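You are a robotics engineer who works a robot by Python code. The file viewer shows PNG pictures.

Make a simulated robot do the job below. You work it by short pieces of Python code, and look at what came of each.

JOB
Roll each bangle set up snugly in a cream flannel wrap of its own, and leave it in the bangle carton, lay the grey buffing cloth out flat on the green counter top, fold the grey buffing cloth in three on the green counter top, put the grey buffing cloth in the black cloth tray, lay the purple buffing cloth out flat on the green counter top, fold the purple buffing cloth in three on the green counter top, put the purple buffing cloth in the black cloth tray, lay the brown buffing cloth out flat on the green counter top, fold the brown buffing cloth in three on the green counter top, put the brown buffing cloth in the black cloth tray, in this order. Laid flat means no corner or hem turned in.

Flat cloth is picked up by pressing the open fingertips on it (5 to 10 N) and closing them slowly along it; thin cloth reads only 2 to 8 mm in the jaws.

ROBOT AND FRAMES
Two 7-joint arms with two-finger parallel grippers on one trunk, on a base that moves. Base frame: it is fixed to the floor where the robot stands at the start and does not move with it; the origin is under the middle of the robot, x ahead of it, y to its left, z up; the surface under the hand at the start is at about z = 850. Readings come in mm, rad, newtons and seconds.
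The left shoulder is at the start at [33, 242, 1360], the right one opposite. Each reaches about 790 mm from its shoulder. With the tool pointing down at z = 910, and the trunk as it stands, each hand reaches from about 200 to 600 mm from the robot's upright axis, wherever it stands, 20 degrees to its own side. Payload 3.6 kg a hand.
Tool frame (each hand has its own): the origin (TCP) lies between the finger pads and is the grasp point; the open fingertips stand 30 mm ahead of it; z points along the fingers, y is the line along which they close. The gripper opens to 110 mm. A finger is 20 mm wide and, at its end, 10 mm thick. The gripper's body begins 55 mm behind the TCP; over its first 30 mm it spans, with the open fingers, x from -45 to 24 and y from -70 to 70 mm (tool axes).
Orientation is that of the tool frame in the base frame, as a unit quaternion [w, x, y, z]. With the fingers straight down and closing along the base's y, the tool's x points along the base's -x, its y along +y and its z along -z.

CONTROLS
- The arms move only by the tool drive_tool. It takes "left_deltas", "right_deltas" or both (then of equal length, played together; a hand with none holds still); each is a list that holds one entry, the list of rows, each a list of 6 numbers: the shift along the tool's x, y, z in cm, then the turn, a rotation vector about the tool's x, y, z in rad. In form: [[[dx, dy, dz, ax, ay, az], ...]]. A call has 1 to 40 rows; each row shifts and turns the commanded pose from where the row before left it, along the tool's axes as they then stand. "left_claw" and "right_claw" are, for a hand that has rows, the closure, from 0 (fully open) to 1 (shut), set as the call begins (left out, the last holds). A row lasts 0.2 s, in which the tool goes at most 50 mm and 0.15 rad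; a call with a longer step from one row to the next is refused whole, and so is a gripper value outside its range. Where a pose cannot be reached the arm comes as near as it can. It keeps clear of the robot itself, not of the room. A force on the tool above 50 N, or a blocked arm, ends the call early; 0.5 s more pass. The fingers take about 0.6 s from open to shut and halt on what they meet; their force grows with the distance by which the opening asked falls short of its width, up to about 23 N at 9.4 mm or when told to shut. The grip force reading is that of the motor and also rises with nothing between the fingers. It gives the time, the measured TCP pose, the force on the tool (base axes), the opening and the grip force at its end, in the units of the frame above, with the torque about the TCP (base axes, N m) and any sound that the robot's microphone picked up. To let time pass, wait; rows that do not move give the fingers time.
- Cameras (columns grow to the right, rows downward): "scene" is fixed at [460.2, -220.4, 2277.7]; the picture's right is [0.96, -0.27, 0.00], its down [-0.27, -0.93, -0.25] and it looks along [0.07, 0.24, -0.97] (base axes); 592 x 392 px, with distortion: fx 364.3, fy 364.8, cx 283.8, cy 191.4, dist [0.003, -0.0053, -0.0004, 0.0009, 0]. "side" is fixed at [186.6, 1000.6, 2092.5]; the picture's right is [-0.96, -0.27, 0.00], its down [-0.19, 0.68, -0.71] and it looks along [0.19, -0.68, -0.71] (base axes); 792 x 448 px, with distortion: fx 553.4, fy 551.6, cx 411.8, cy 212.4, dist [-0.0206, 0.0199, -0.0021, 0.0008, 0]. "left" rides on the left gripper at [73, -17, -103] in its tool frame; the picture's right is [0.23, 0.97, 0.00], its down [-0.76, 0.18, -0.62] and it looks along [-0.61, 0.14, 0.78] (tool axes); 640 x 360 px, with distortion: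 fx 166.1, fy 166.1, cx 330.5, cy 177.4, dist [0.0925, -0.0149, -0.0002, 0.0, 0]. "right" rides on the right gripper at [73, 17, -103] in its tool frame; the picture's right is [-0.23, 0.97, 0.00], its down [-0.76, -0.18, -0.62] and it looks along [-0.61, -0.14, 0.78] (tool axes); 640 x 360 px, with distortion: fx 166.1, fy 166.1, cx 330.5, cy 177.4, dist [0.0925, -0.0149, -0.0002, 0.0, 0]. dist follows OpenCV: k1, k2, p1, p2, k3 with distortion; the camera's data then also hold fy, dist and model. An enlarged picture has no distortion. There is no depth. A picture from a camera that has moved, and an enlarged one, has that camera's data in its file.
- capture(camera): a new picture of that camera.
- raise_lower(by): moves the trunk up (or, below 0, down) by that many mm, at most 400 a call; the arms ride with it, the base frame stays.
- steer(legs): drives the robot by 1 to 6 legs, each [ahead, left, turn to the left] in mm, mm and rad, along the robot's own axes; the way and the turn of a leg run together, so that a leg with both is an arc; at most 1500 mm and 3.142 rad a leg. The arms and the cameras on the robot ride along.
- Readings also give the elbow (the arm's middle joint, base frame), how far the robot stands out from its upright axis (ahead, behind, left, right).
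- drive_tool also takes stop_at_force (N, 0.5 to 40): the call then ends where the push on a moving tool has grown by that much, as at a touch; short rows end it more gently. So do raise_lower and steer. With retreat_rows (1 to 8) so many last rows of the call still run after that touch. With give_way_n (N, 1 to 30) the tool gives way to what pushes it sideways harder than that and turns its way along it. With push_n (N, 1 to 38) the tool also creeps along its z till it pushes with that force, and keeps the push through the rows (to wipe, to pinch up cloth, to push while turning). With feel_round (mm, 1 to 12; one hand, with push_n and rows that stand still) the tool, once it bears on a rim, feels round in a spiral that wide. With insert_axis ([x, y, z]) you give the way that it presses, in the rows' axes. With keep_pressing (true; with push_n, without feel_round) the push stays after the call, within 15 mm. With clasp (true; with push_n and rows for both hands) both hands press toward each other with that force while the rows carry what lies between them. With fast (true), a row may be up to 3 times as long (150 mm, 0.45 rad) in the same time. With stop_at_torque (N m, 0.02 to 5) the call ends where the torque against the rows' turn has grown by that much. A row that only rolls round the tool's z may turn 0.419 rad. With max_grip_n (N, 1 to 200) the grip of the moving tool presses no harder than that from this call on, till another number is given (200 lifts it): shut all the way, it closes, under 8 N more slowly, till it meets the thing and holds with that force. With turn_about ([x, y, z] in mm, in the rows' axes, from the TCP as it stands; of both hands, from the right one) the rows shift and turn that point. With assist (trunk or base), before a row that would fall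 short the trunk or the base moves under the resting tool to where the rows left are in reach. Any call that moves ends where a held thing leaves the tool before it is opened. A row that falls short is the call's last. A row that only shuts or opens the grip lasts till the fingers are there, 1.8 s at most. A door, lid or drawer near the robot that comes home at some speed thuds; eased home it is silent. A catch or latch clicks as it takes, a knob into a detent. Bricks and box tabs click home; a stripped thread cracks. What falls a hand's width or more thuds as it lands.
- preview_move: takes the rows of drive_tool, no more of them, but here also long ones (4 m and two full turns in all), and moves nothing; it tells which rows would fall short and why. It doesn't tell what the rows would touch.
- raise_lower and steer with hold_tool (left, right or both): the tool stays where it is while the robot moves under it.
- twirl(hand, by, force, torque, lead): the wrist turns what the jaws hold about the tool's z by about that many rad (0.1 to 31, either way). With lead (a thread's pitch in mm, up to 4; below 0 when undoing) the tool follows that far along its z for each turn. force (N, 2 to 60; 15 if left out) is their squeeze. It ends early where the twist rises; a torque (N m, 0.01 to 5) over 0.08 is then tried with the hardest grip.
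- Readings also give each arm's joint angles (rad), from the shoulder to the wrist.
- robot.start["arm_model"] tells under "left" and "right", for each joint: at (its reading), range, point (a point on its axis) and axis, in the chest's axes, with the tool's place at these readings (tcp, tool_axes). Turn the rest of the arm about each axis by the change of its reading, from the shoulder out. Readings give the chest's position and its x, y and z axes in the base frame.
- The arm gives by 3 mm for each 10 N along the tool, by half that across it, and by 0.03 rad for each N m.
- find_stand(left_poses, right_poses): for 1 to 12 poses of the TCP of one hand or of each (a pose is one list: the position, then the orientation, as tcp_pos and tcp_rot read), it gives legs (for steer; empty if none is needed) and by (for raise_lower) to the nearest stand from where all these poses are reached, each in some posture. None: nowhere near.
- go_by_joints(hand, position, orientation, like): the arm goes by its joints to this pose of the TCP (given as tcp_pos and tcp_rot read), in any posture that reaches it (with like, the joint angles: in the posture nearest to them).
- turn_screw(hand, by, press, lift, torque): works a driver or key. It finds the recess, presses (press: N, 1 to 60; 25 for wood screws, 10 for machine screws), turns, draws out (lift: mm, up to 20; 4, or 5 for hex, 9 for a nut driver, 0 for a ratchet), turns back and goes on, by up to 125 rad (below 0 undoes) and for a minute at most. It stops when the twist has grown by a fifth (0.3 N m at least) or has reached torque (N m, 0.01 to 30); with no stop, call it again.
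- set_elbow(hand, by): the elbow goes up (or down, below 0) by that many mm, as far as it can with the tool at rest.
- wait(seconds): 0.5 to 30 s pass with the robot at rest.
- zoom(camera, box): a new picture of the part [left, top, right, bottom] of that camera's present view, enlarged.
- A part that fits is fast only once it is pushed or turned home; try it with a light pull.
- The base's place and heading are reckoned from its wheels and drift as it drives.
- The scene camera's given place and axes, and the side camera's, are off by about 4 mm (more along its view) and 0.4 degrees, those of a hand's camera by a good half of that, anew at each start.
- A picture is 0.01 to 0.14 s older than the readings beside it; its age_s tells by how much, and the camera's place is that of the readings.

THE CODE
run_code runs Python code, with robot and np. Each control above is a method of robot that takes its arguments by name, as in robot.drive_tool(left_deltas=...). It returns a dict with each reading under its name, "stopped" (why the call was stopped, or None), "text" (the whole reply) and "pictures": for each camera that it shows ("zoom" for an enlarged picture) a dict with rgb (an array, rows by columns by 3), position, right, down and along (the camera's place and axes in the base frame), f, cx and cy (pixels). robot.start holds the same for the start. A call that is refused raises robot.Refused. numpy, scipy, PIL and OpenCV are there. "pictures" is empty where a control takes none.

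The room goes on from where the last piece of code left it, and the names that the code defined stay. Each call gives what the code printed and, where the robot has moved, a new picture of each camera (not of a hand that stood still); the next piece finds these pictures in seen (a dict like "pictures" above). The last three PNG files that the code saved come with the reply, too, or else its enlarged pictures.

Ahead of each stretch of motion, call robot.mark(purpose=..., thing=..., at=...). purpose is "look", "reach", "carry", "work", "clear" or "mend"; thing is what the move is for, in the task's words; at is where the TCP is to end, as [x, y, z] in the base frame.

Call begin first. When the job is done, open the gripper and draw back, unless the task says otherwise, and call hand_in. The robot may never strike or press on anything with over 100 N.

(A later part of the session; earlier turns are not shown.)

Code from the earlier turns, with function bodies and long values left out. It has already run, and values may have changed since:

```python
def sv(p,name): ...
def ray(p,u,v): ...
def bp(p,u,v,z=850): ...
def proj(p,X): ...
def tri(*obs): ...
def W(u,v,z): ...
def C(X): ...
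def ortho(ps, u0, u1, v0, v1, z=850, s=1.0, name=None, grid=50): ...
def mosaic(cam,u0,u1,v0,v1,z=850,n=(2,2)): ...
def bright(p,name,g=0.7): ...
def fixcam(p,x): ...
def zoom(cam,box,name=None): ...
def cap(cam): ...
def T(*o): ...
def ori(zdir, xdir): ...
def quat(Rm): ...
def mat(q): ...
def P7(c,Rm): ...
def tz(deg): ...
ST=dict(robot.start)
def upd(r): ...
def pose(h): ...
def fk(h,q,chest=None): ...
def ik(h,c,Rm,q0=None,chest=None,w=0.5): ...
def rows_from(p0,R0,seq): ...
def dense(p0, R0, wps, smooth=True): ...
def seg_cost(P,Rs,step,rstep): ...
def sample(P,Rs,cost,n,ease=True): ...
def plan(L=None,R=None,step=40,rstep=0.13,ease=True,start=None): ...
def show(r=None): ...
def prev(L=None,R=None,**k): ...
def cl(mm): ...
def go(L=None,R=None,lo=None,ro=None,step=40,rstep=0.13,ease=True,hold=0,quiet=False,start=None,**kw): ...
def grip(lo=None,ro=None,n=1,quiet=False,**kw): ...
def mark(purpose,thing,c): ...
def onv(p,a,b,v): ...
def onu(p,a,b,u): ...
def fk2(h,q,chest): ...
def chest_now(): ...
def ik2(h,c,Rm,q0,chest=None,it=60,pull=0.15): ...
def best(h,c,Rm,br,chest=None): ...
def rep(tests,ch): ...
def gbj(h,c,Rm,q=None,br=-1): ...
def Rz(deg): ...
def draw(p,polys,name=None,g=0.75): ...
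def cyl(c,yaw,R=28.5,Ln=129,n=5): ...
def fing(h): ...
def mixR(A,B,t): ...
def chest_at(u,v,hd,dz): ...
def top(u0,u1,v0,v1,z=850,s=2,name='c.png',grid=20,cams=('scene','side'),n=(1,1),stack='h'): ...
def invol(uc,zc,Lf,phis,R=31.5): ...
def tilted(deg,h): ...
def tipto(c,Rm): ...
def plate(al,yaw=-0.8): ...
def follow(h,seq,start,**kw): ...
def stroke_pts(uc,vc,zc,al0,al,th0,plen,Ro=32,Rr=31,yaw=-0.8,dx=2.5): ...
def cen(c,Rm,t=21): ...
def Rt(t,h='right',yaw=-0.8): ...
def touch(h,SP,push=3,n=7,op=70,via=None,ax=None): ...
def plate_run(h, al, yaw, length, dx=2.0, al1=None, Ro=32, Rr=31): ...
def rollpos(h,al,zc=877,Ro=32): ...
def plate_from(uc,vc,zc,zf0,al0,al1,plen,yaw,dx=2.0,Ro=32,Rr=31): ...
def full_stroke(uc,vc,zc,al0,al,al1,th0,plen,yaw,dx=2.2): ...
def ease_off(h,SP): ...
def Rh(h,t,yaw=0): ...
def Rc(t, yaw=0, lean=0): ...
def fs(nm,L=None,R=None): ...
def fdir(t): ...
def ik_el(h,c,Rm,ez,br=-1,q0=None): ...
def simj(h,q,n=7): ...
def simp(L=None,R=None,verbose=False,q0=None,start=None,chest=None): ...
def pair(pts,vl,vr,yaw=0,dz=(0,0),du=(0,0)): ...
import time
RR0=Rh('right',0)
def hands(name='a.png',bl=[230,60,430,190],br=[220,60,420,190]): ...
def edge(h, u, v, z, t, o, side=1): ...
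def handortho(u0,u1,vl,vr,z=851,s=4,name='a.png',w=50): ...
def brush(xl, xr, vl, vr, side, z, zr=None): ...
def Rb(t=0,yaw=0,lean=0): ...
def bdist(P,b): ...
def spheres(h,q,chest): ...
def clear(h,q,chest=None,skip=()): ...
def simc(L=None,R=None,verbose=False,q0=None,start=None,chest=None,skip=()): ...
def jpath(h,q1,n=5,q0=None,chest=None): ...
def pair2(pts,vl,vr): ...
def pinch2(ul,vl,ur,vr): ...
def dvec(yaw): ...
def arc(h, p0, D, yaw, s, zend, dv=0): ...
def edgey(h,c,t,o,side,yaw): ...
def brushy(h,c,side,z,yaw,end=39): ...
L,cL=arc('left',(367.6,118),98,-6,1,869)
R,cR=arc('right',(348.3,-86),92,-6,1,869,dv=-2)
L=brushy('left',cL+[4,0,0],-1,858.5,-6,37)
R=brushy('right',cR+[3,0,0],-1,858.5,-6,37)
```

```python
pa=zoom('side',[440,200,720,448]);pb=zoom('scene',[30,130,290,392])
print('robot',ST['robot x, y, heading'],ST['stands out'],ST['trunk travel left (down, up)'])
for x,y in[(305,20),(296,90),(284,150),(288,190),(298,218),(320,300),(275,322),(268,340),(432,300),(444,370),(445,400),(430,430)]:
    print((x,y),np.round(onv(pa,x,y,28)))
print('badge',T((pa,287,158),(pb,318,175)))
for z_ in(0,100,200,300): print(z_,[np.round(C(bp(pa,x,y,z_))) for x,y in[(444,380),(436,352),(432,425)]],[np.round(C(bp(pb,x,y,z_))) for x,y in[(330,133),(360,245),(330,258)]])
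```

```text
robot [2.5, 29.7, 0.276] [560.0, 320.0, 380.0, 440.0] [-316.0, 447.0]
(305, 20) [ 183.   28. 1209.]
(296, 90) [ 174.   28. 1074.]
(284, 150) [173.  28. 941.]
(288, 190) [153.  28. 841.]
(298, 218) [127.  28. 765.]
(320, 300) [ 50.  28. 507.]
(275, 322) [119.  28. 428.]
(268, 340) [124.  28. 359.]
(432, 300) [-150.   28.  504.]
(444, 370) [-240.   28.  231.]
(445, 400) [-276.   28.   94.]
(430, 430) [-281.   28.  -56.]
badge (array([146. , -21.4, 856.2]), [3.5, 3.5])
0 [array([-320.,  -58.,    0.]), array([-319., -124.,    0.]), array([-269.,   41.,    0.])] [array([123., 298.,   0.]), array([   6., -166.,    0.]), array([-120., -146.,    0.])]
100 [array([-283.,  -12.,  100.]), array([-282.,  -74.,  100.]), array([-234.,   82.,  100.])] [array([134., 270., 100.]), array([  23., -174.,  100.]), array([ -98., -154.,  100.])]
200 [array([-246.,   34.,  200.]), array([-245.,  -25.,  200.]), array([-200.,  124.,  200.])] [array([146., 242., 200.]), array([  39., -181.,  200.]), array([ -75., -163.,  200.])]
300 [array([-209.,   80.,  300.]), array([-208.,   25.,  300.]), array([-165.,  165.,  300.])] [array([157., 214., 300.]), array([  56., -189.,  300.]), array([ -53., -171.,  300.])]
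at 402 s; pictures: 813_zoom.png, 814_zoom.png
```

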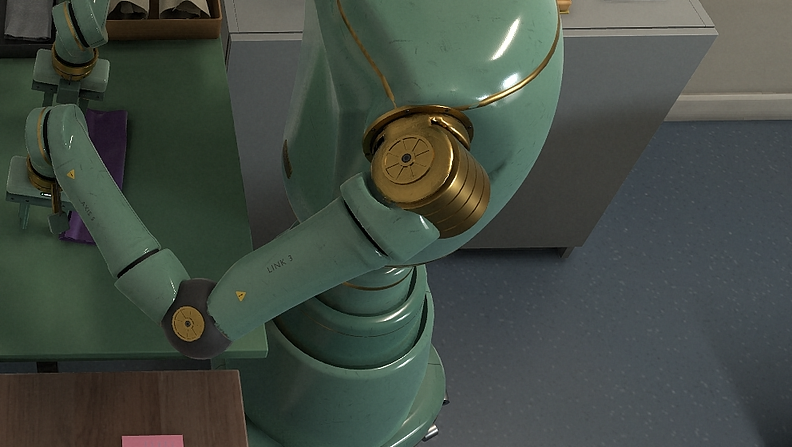

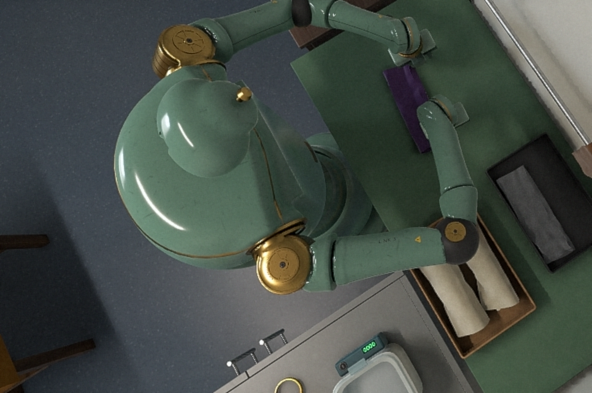

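```python
def wrist(c,Rm): return W(*c)-220*Rm[:,2]
def shoulder(h,ch): return fk2(h,np.zeros(7)+[1,0.5,-1,1,0,-1,0],ch)[2][1]
gl=(686,-341,1076);gr=(693,-557,1076)
for (bu,bv) in((10,28),(30,10),(45,10)):
  for dz in(-160,-220,-280):
    o=[]
    for hd in range(-45,-5,3):
        ch=chest_at(bu,bv,hd,dz);d=[]
        for h,g in(('left',gl),('right',gr)):
            d.append(min((np.linalg.norm(wrist(g,Rh(h,112,y))-shoulder(h,ch)),y) for y in range(-45,1,5)))
        o.append((max(d[0][0],d[1][0]),hd,[(round(a),b) for a,b in d]))
    print(bu,bv,dz,min(o))
q=np.array(ST['right_joint angles']);q[3]=np.radians(20);pts=fk2('right',q,chest_now())[2];print('reach at q4=20',np.linalg.norm(pts[5]-pts[1]))
q[3]=np.radians(35);pts=fk2('right',q,chest_now())[2];print('reach at q4=35',np.linalg.norm(pts[5]-pts[1]))
```

```text
10 28 -160 (np.float64(612.3185101795252), -21, [(607, -45), (612, -25)])
10 28 -220 (np.float64(582.2636082361886), -21, [(578, -45), (582, -25)])
10 28 -280 (np.float64(557.5540528186493), -21, [(555, -45), (558, -25)])
30 10 -160 (np.float64(588.101910131539), -21, [(582, -45), (588, -25)])
30 10 -220 (np.float64(557.3285792633692), -21, [(552, -45), (557, -25)])
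30 10 -280 (np.float64(532.0749904167698), -21, [(529, -45), (532, -25)])
45 10 -160 (np.float64(575.3763054834263), -21, [(573, -45), (575, -25)])
45 10 -220 (np.float64(544.2186361011097), -21, [(543, -45), (544, -25)])
45 10 -280 (np.float64(519.1310477485994), -21, [(519, -45), (519, -25)])
reach at q4=20 600.9936597516008
reach at q4=35 589.7695968330614
at 402 s; pictures: none, as the robot has not moved
```

```python
Rr=[((497,-103,908),Rh('right',7,-6)),((476,-99,940),Rz(-39)@RR0),((434,-93,935),Rb(0,-6))]
Ll=[((523,103,908),Rh('left',7,-6)),((505,115,950),Rh('left',15,-4)),((480,140,1000),Rh('left',30))]
simc(Ll,Rr,skip=('counter',))
p=prev(Ll,Rr)
if 'every row' in p['text']:
    mark('reach','folded purple buffing cloth',(434,-93,882))
    go(Ll,Rr,step=25)
    top(340,560,-160,180,z=856,s=2.4)
    a=cap('right');zz=zoom('right',[260,20,640,200]);bright(zz,'b.png')
    ortho([a,zz],370,510,-160,60,z=857,s=4,grid=10,name='a.png')
```

```text
sim l err 0.0 maxstep 5 clear (120, 'desk', 'upper', (np.float64(522.0), np.float64(104.0), np.float64(910.0))) end el [ 321.  398. 1049.] q [  63.   29.  -59.  124.   91. -139.   33.]
 sim r err 0.0 maxstep 6 clear (133, 'tray', 'cam', (np.float64(496.0), np.float64(-103.0), np.float64(910.0))) end el [ 358. -341. 1254.] q [ 112.   28. -121.  112.  114.  -74.  106.]
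n [14, 14] every row is in reach
 l: p[480.1 140.1 999.8] z[ 50.   0. -86.] x[ -1. 100.  -0.] F[-0.2 -0.   0.9] open 40.3 g 0.1 q[  62.   29.  -59.  124.   91. -139.   33.]
 r: p[433.8 -92.5 934.8] z[   1.   -1. -100.] x[-99.  10.  -1.] F[ 0.  -0.3  0. ] open 40.6 g 0.0 q[ 112.   27. -122.  112.  114.  -74.  107.]
 t 405.5 stopped: None chest [  58.3   26.2 1202.6]
  | left joints allow a turn about the tool's z of: [3.491, -2.443]
  | right joints allow a turn about the tool's z of: [1.396, -5.061]
  | stops so far: 1
at 406 s; pictures: scene, right, left, side, c.png, b.png, a.png
```

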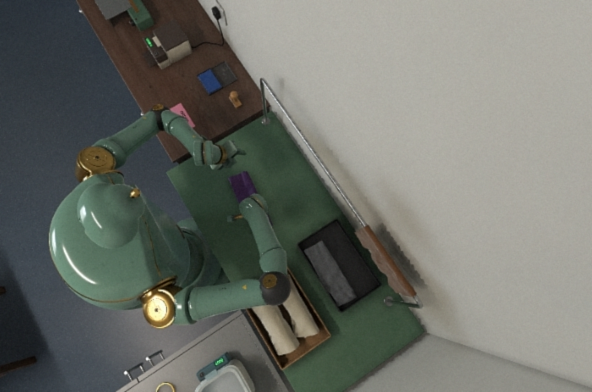

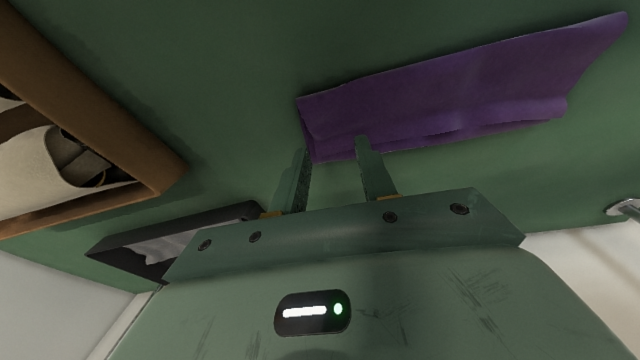

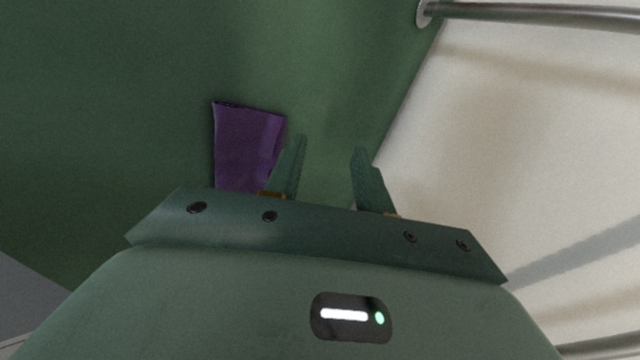

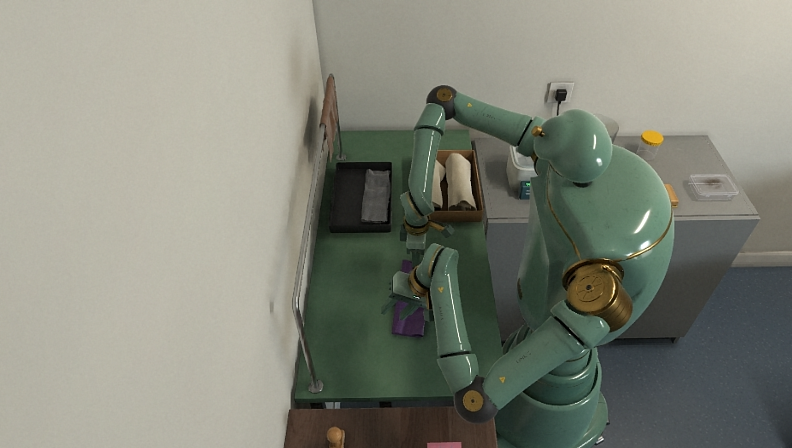

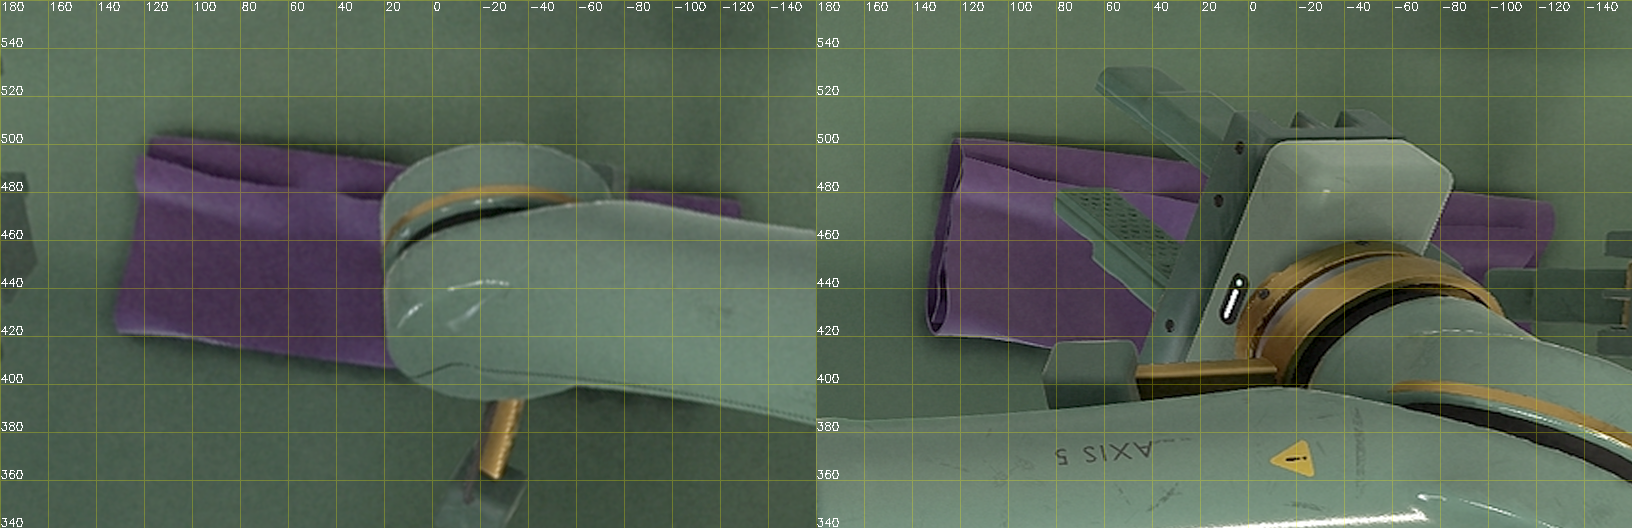

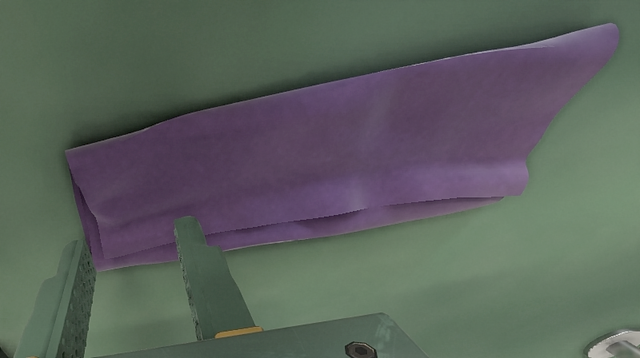

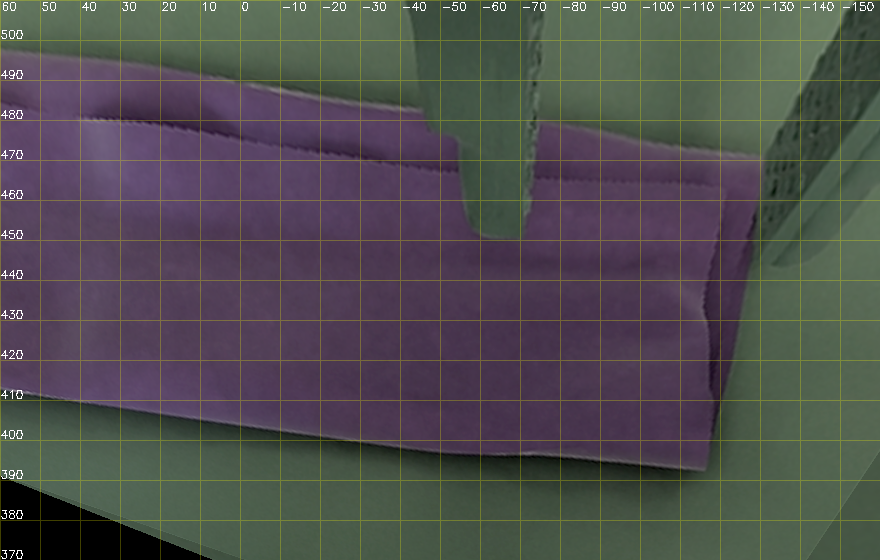

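```python
time.sleep(0.8)
mark('reach','folded purple buffing cloth',(435,-89,882))
go(None,[((435,-89,905),Rb(0,-6)),((435,-89,894),Rb(0,-6))],step=18,quiet=True)
go(None,[((435,-89,885),Rb(0,-6))],step=7,hold=6,push_n=7,quiet=True)
r=grip(ro=0,n=6,push_n=7,max_grip_n=200)
z0=zoom('right',[275,95,385,165]);bright(z0,'c.png',0.6)
if ST['right_opening']>2.9:
    mark('carry','folded purple buffing cloth',(554,-492,895))
    go(None,[((435,-89,900),Rb(0,-6)),((440,-92,935),Rb(0,-6))],step=14)
bright(zoom('right',[220,50,480,200]),'a.png',0.6)
p=cap('side');q=proj(p,[W(447,-85,880)])[0]
bright(zoom('side',[q[0]-60,q[1]-30,q[0]+60,q[1]+75]),'b.png',0.6)
```

```text
l: p[480.  140.2 999.7] z[ 50.   0. -87.] x[ -1. 100.   0.] F[-0.1 -0.1  0.9] open 40.3 g 0.0 q[  63.   29.  -59.  124.   92. -139.   33.]
 r: p[434.7 -88.1 881.7] z[  -0.   -0. -100.] x[-99.  10.   0.] F[0.2 0.3 6.8] open 4.0 g 22.8 q[ 105.   25. -123.  107.  107.  -70.  106.]
 t 411.3 stopped: None chest [  58.    26.4 1202.6]
  | right joints allow a turn about the tool's z of: [1.222, -4.887]
  | stops so far: 1
 l: p[480.3 140.1 999.6] z[ 50.   0. -87.] x[ -1. 100.   0.] F[-0.2 -0.   1. ] open 40.3 g 0.1 q[  63.   29.  -59.  124.   92. -139.   33.]
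 r: p[440.2 -92.5 932.8] z[  -0.    1. -100.] x[-99.  10.   0.] F[ 0.3 -0.2  0.1] open 4.0 g 23.2 q[ 111.   27. -121.  110.  114.  -74.  105.]
 t 412.8 stopped: None chest [  58.4   26.3 1202.6]
  | right joints allow a turn about the tool's z of: [1.396, -5.061]
  | stops so far: 1
at 413 s; pictures: scene, right, side, c.png, a.png, b.png
```

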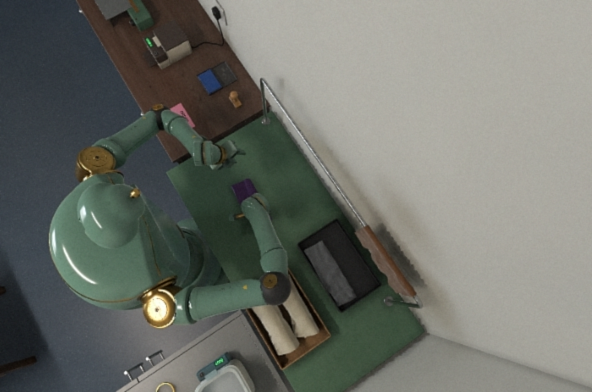

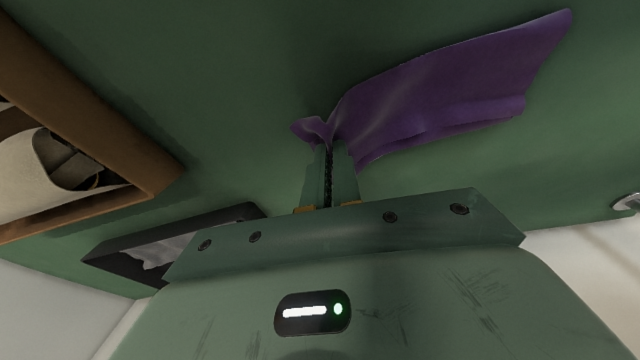

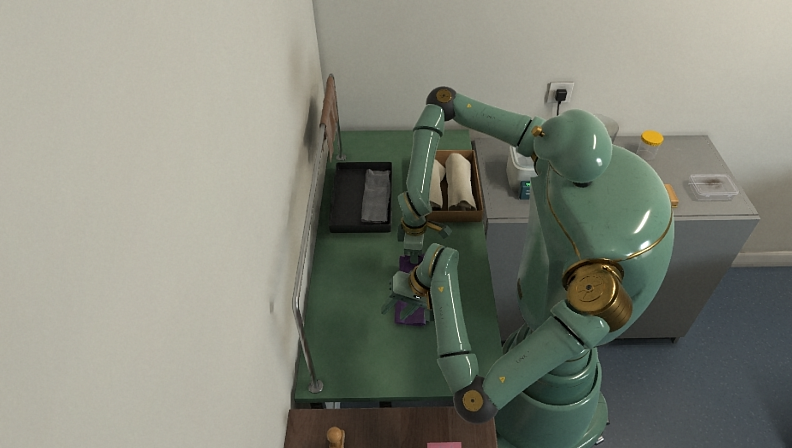

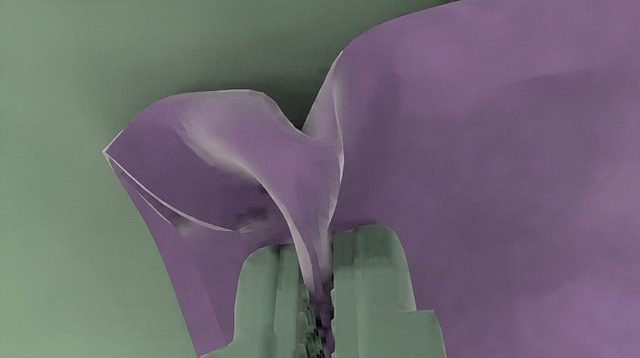

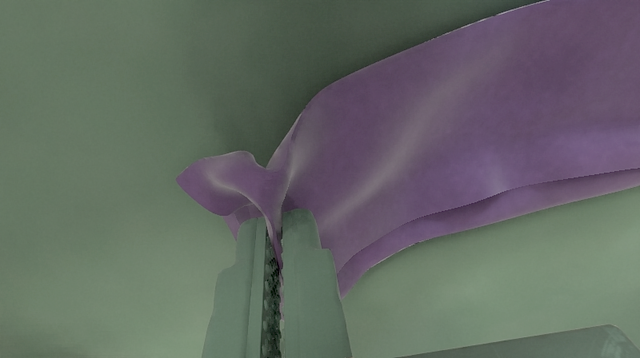

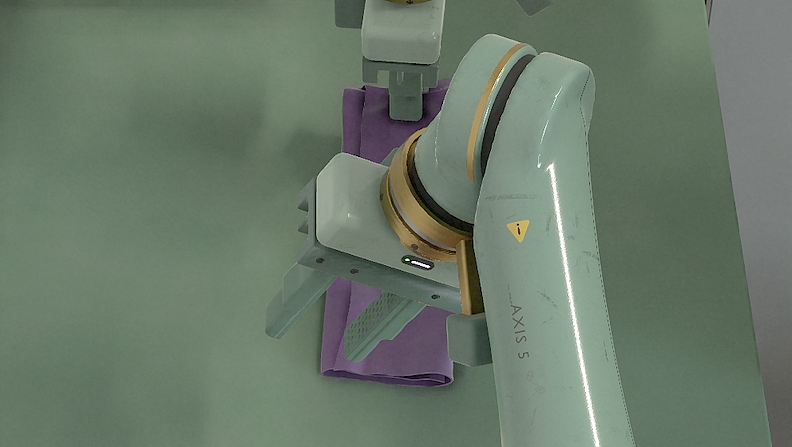

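```python
Rr=[((472,-98,1000),Rb(0,-4)),((537,-130,1060),Rb()),((558,-200,1070),Rb()),((558,-298,1068),Rb()),((558,-366,1046),Rb(0,0,2))]
simc(None,Rr+[((558,-430,985),Rb(0,0,4)),((558,-475,925),Rb(0,0,6)),((558,-494,895),Rb(0,0,6))])
p=prev(None,Rr)
if 'every row' in p['text']:
    mark('carry','folded purple buffing cloth',(555,-492,895))
    go(None,Rr,step=22)
    top(480,740,-580,-160,z=865,s=2.0,name='c.png')
    a=cap('right');zz=zoom('right',[195,10,455,195])
    ortho([a,zz],490,720,-560,-220,z=866,s=2.4,grid=20,name='a.png')
    bright(zoom('side',[310,140,450,260]),'b.png',0.6)
```

```text
sim r err 0.0 maxstep 5 clear (59, 'tray', 'body', (np.float64(558.0), np.float64(-494.0), np.float64(895.0))) end el [ 287. -447. 1181.] q [  96.   52. -114.   55.  121.  -82.   26.]
n [12] every row is in reach
 l: p[480.4 139.9 999.5] z[ 50.   0. -87.] x[ -1. 100.   0.] F[-0.1 -0.1  1.2] open 40.3 g 0.1 q[  62.   29.  -59.  124.   91. -139.   33.]
 r: p[ 557.3 -365.4 1048. ] z[   0.   -4. -100.] x[-100.    0.   -0.] F[ 0.   0.  -0.1] open 4.0 g 23.4 q[ 118.   51. -115.   78.  134. -102.   55.]
 t 417.7 stopped: None chest [  58.1   26.1 1203.4]
  | right joints allow a turn about the tool's z of: [2.269, -4.538]
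  | stops so far: 1
at 418 s; pictures: scene, right, side, c.png, a.png, b.png
```

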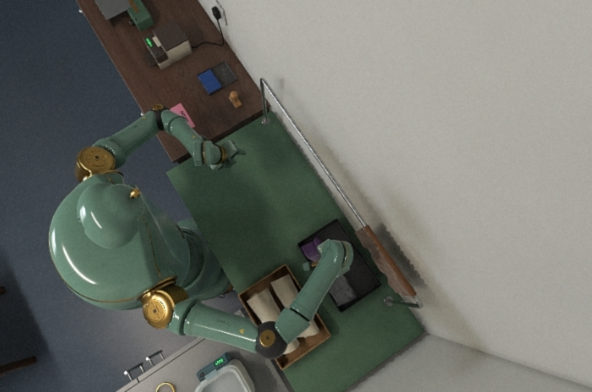

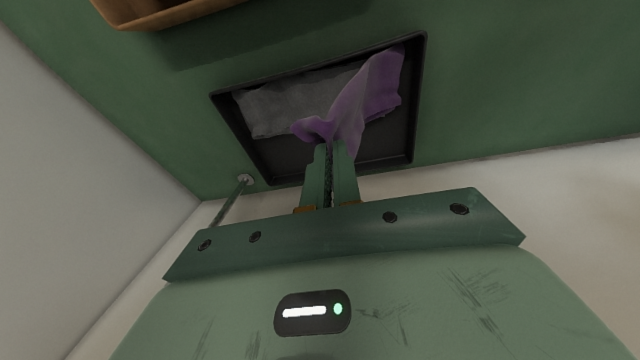

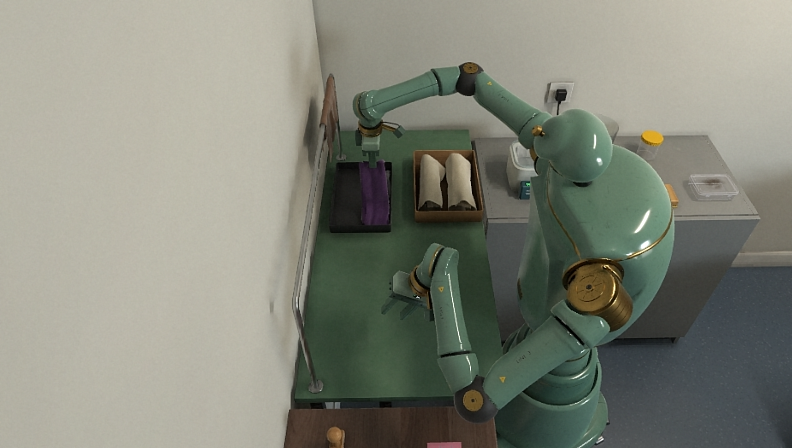

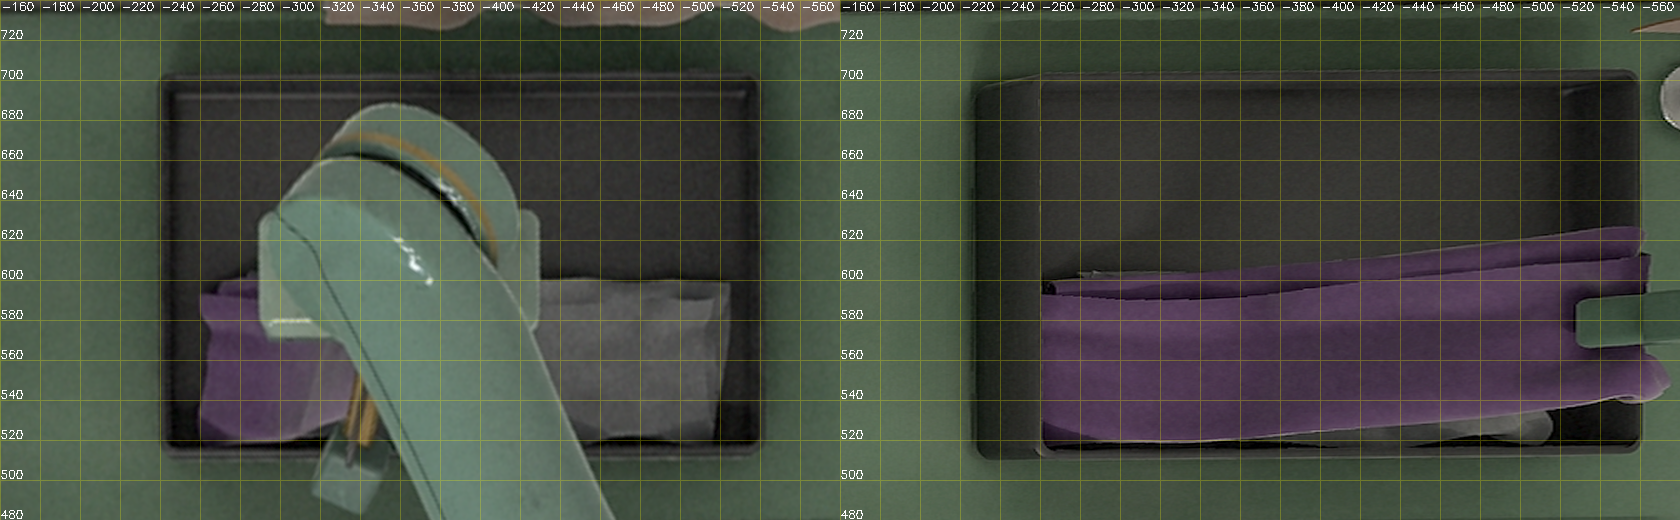

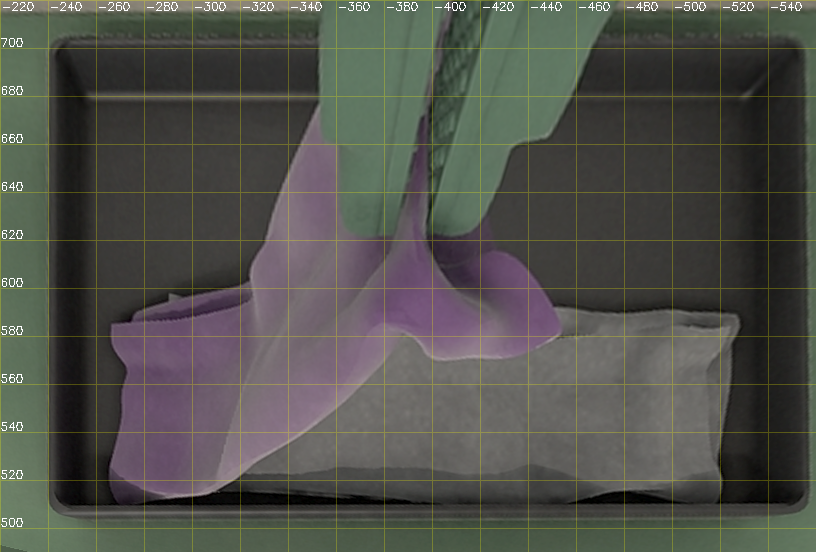

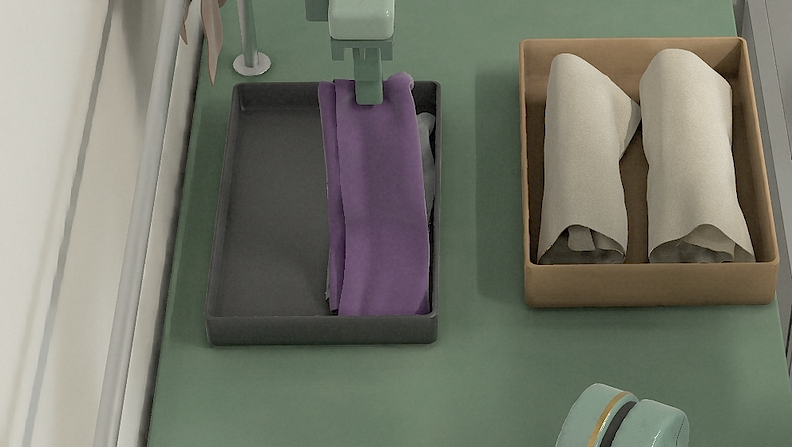

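```python
Rr=[((557,-399,1040),Rb(0,0,2)),((556,-431,998),Rb(0,0,2)),((555,-461,948),Rb(0,0,2)),((555,-481,914),Rb(0,0,2)),((555,-484,906),Rb(0,0,2))]
simc(None,Rr)
mark('carry','folded purple buffing cloth',(555,-484,894))
go(None,Rr,step=16)
top(480,740,-580,-200,z=865,s=2.0,name='c.png')
bright(cap('right'),'a.png',0.6)
bright(zoom('side',[320,150,410,240]),'b.png',0.6)
```

```text
sim r err 0.0 maxstep 4 clear (62, 'brown', 'wrist', (np.float64(556.0), np.float64(-422.0), np.float64(1010.0))) end el [ 281. -452. 1187.] q [  97.   53. -113.   57.  125.  -83.   25.]
 l: p[480.4 139.9 999.6] z[ 50.   0. -87.] x[ -1. 100.   0.] F[-0.  -0.1  1.2] open 40.3 g 0.0 q[  62.   29.  -59.  124.   91. -139.   33.]
 r: p[ 555.  -484.8  906. ] z[  -0.   -3. -100.] x[-100.   -0.    0.] F[-0.  -0.1  0.2] open 4.0 g 23.0 q[  96.   54. -110.   57.  123.  -85.   26.]
 t 421.0 stopped: None chest [  58.    26.  1203.4]
  | right joints allow a turn about the tool's z of: [2.618, -3.491]
  | stops so far: 1
at 421 s; pictures: scene, right, side, c.png, a.png, b.png
```

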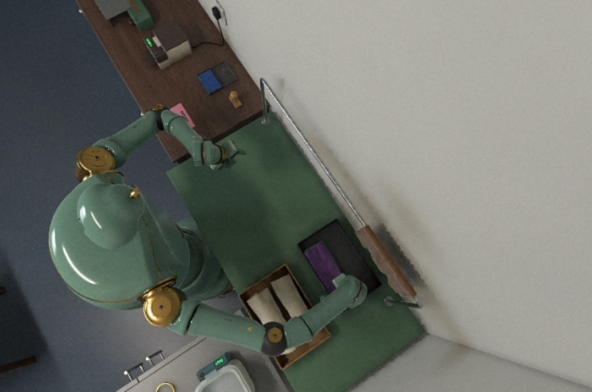

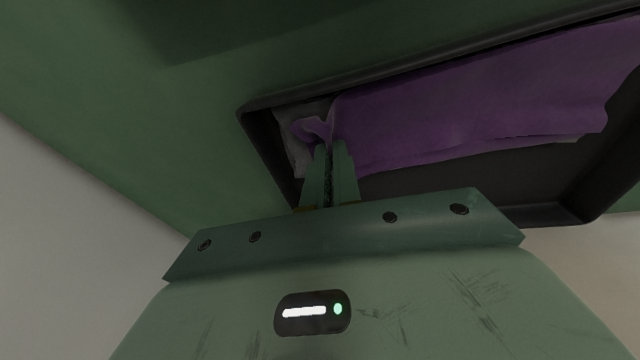

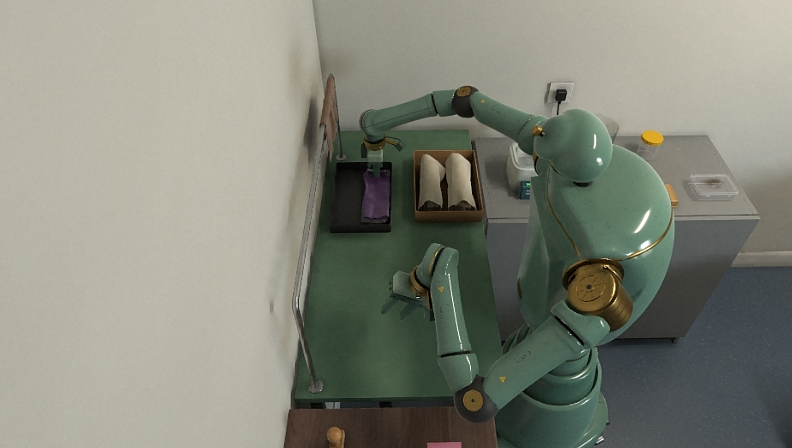

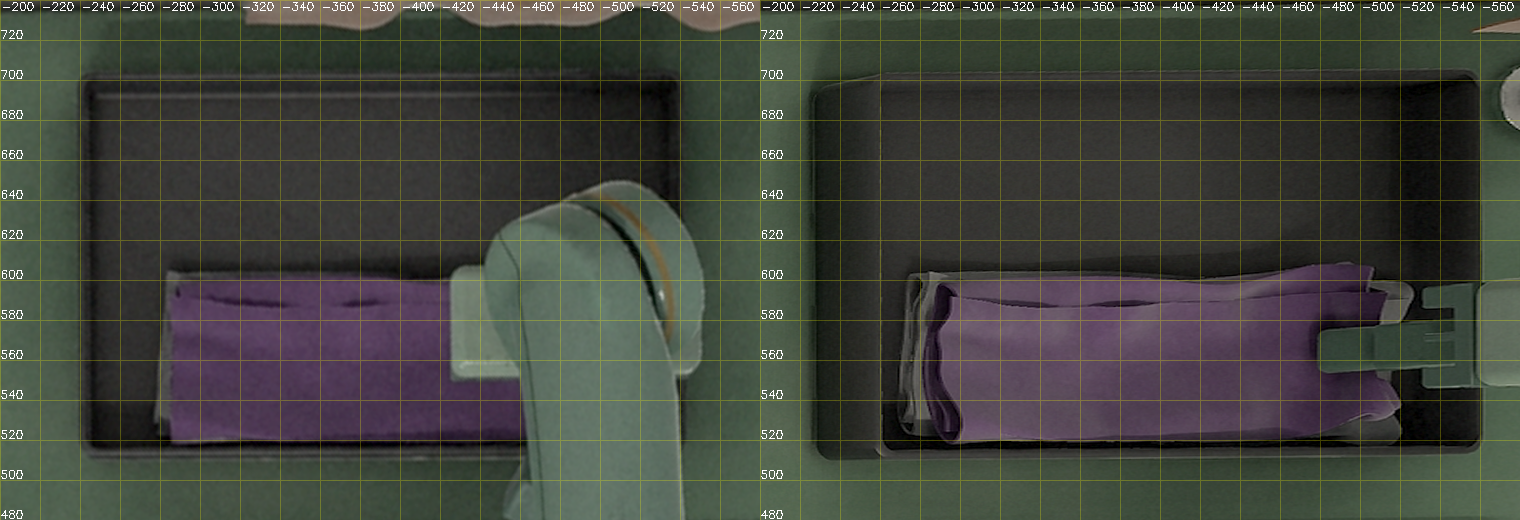

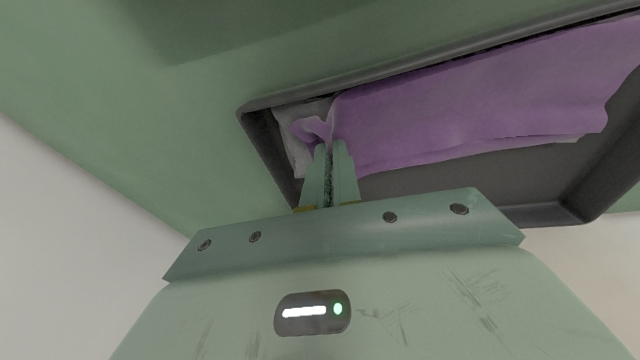

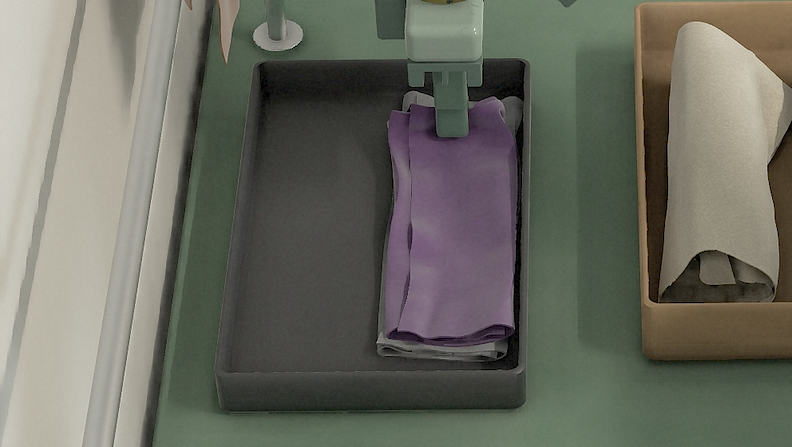

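```python
go(None,[((554.5,-485,895),Rb(0,0,1))],step=8,hold=4,push_n=2.5)
mark('clear','folded purple buffing cloth',(548,-475,965))
grip(ro=38,n=3,push_n=2.5)
p0,R0=pose('right')
go(None,[((p0[0],p0[1],920),R0),((548,-475,965),Rb(0,0,3))],step=20)
top(480,740,-580,-200,z=865,s=2.0,name='c.png')
bright(zoom('right',[220,30,560,220]),'a.png',0.6)
bright(zoom('side',[320,150,410,240]),'b.png',0.6)
```

```text
l: p[480.4 139.9 999.5] z[ 50.   0. -87.] x[ -1. 100.   0.] F[-0.1  0.   1.1] open 40.3 g 0.1 q[  62.   29.  -59.  124.   91. -139.   33.]
 r: p[ 554.1 -484.7  890.2] z[  -0.   -2. -100.] x[-100.    0.    0.] F[ 0.2 -0.3  1.1] open 4.0 g 22.4 q[  93.   53. -109.   55.  124.  -83.   24.]
 t 422.5 stopped: None chest [  58.    26.1 1203.4]
  | right joints allow a turn about the tool's z of: [2.793, -3.491]
  | stops so far: 1
 l: p[480.3 140.  999.5] z[ 50.   0. -87.] x[ -1. 100.   0.] F[-0.1  0.   1.2] open 40.3 g 0.1 q[  62.   29.  -59.  124.   91. -139.   33.]
 r: p[ 554.5 -484.7  890.2] z[  -0.   -2. -100.] x[-100.    0.    0.] F[ 0.1 -0.   1.4] open 37.8 g 0.1 q[  93.   53. -109.   54.  124.  -83.   24.]
 t 423.5 stopped: None chest [  58.    26.2 1203.4]
  | right joints allow a turn about the tool's z of: [2.793, -3.491]
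  | stops so far: 1
 l: p[480.4 140.  999.4] z[ 50.   0. -87.] x[ -1. 100.  -0.] F[-0.1 -0.1  1.1] open 40.3 g 0.0 q[  62.   29.  -59.  124.   91. -139.   33.]
 r: p[ 547.3 -475.5  964.6] z[  -0.   -5. -100.] x[-100.    0.    0.] F[-0.  -0.1  0.2] open 38.0 g 0.0 q[ 103.   58. -109.   66.  124.  -94.   35.]
 t 424.9 stopped: None chest [  58.2   26.2 1203.4]
  | right joints allow a turn about the tool's z of: [2.618, -3.665]
  | stops so far: 1
at 425 s; pictures: scene, right, side, c.png, a.png, b.png
```

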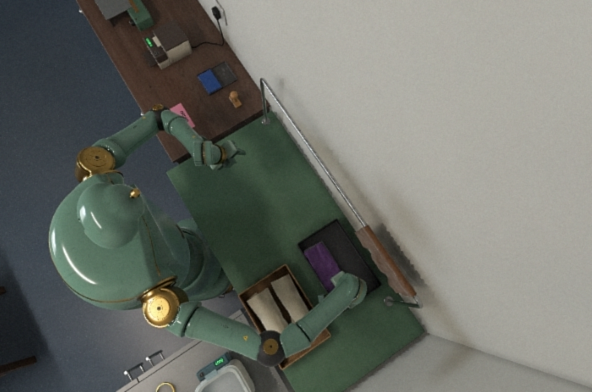

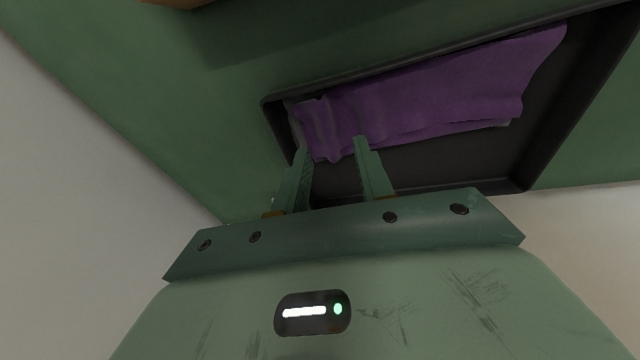

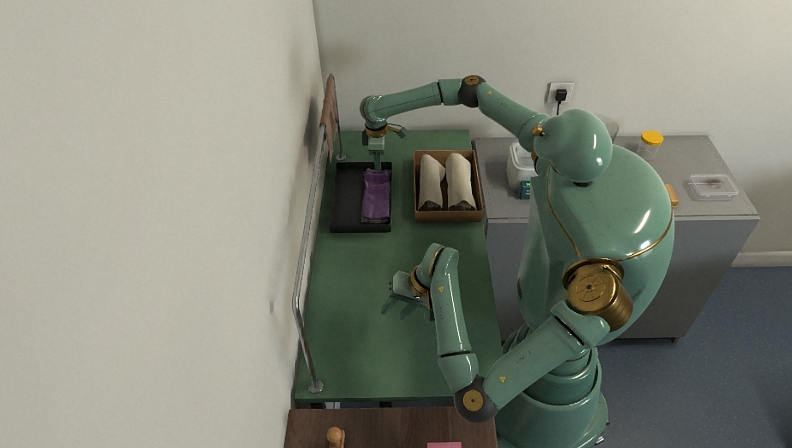

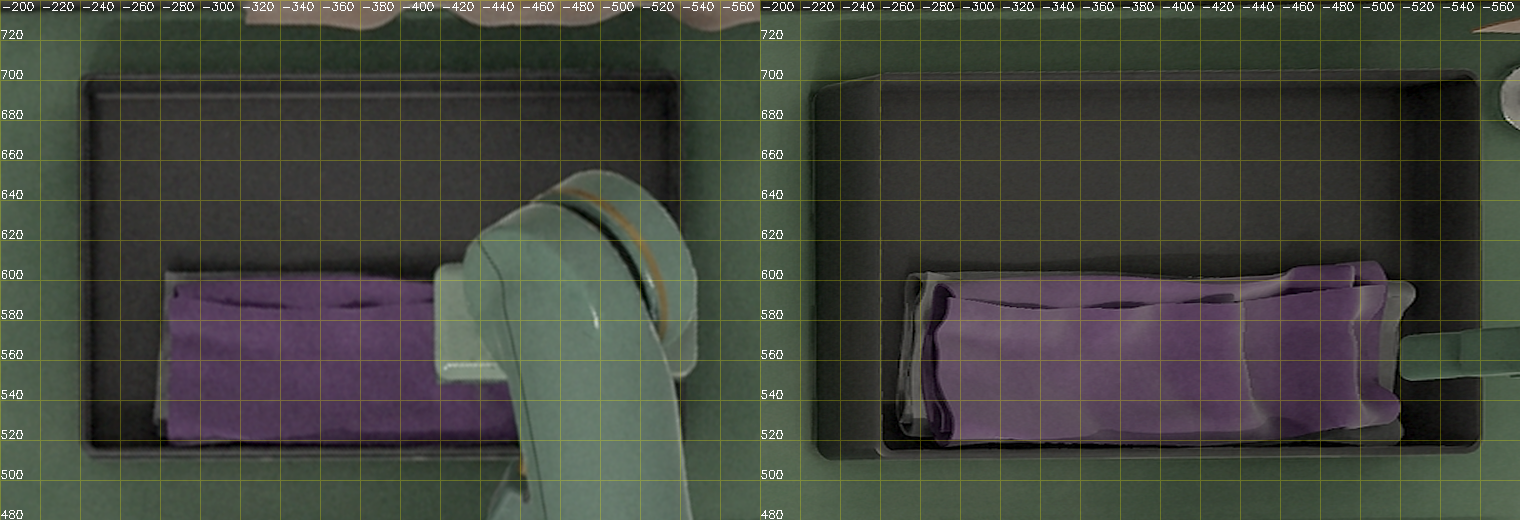

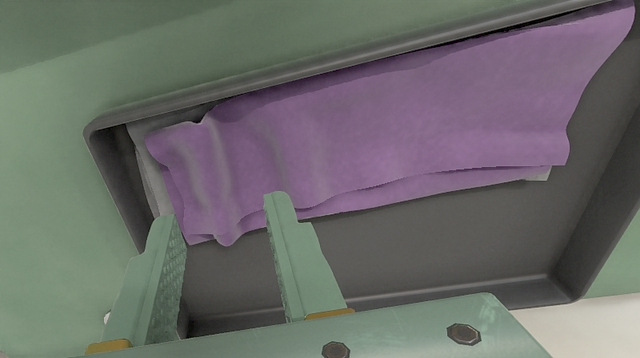

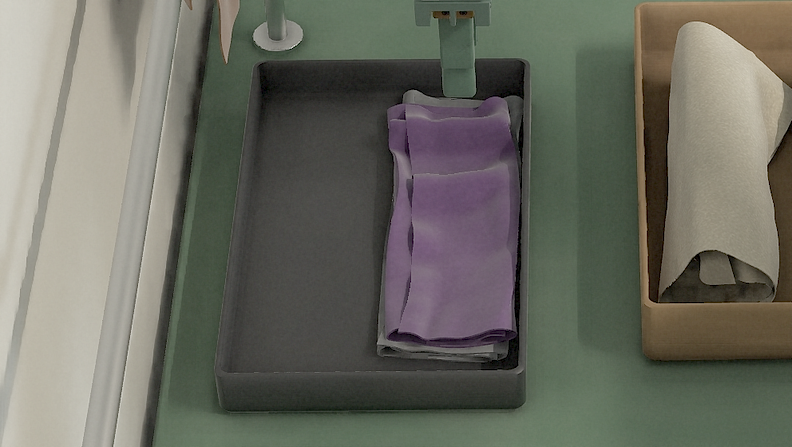

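```python
zr=zoom('right',[280,75,420,175]);bright(zr,'a.png',0.55)
zd=zoom('side',[355,163,401,200]);bright(zd,'b.png',0.55)
pl_=cap('left');q=proj(pl_,[W(560,-430,865)])[0];print(q)
bright(cap('left'),'c.png')
```

```text
[292.9 273. ]
at 425 s; pictures: a.png, b.png, c.png
```

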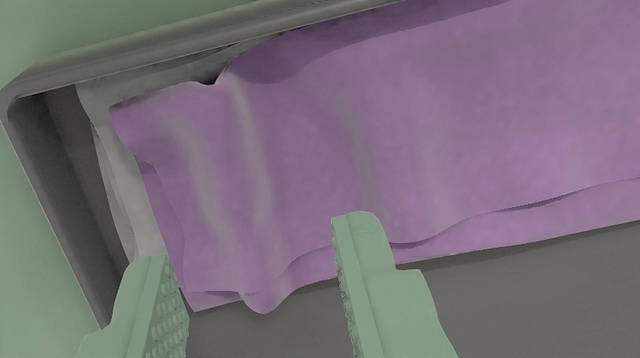

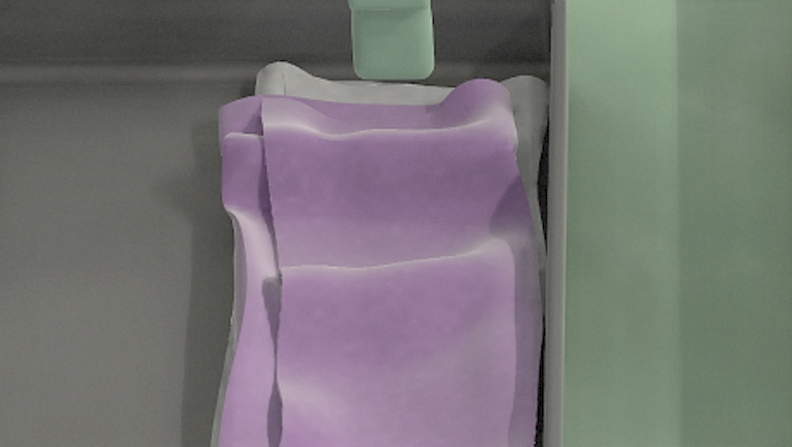

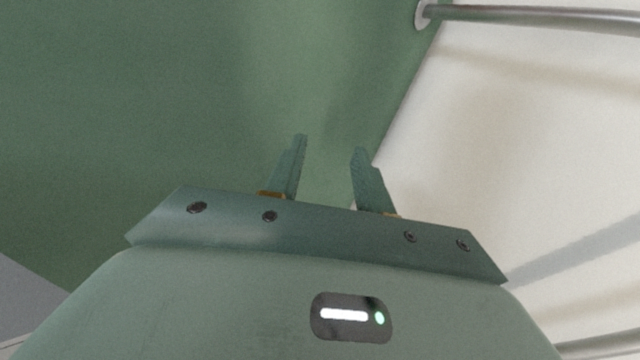

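```python
print('ridge2 near end',T((zr,228,72),(zd,514,117)))
print('ridge2 far fold',T((zr,268,313),(zd,224,135)))
print('ridge2 hem',T((zr,272,288),(zd,263,110)))
print('ridge1 hem',T((zr,405,243),(zd,282,268)))
print('corner near',T((zr,111,107),(zd,490,80)))
zr2=zoom('right',[440,15,600,135]);zd2=zoom('side',[355,200,401,230])
bright(zr2,'a.png',0.55);bright(zd2,'b.png',0.55)
```

```text
ridge2 near end (array([ 519.7, -479.3,  883.6]), [6.0, 6.0])
ridge2 far fold (array([ 605. , -487.7,  870.4]), [2.2, 2.2])
ridge2 hem (array([ 591.1, -483.5,  880.9]), [5.0, 5.0])
ridge1 hem (array([ 586.1, -434.2,  869.5]), [2.2, 2.2])
corner near (array([ 527.8, -523.9,  858. ]), [6.7, 6.7])
at 425 s; pictures: a.png, b.png
```

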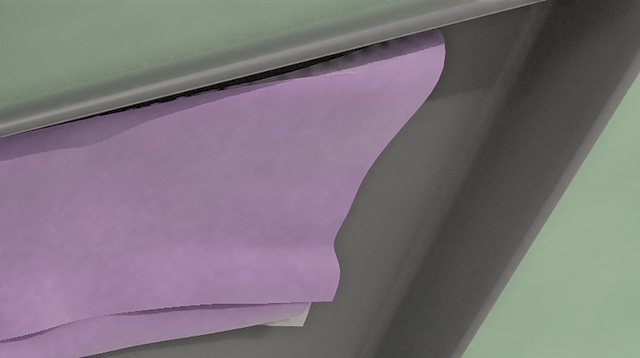

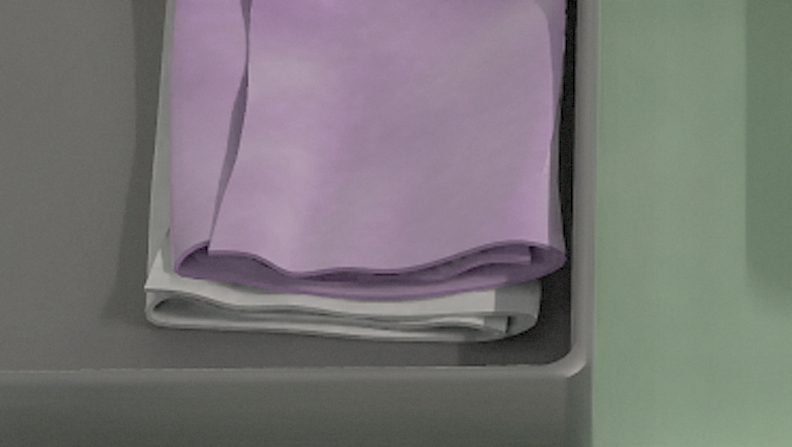

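```python
Rr=[((552,-425,935),Rb(0,0,2)),((554,-402,908),Rb(0,0,1)),((554,-410,897),Rb(0,0,1)),((554,-470,895),Rb(0,0,1)),((554,-514,894),Rb(0,0,2)),((553,-520,915),Rb(0,0,3)),((548,-490,965),Rb(0,0,4))]
simc(None,Rr)
p=prev(None,Rr,step=14)
if 'every row' in p['text']:
    mark('work','folded purple buffing cloth',(554,-514,894))
    go(None,Rr,ro=6,step=14)
    top(480,740,-580,-200,z=865,s=2.0,name='c.png')
    bright(zoom('right',[220,30,560,220]),'a.png',0.6)
    bright(zoom('side',[335,155,420,235]),'b.png',0.55)
```

```text
sim r err 0.0 maxstep 6 clear (64, 'brown', 'wrist', (np.float64(554.0), np.float64(-404.0), np.float64(905.0))) end el [ 264. -466. 1208.] q [ 103.   58. -109.   63.  123.  -94.   33.]
n [22] every row is in reach
 l: p[480.2 139.8 999.6] z[ 50.   0. -87.] x[ -1. 100.   0.] F[-0.5 -0.2  1. ] open 40.3 g 0.1 q[  62.   29.  -59.  124.   91. -139.   33.]
 r: p[ 548.4 -489.5  964.7] z[   1.   -7. -100.] x[-100.   -0.   -1.] F[ 0.2 -0.1  0. ] open 6.0 g 0.0 q[ 103.   58. -110.   64.  123.  -93.   33.]
 t 429.7 stopped: None chest [  57.8   26.1 1203.5]
  | right joints allow a turn about the tool's z of: [2.618, -3.665]
  | stops so far: 1
at 430 s; pictures: scene, right, side, c.png, a.png, b.png
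```

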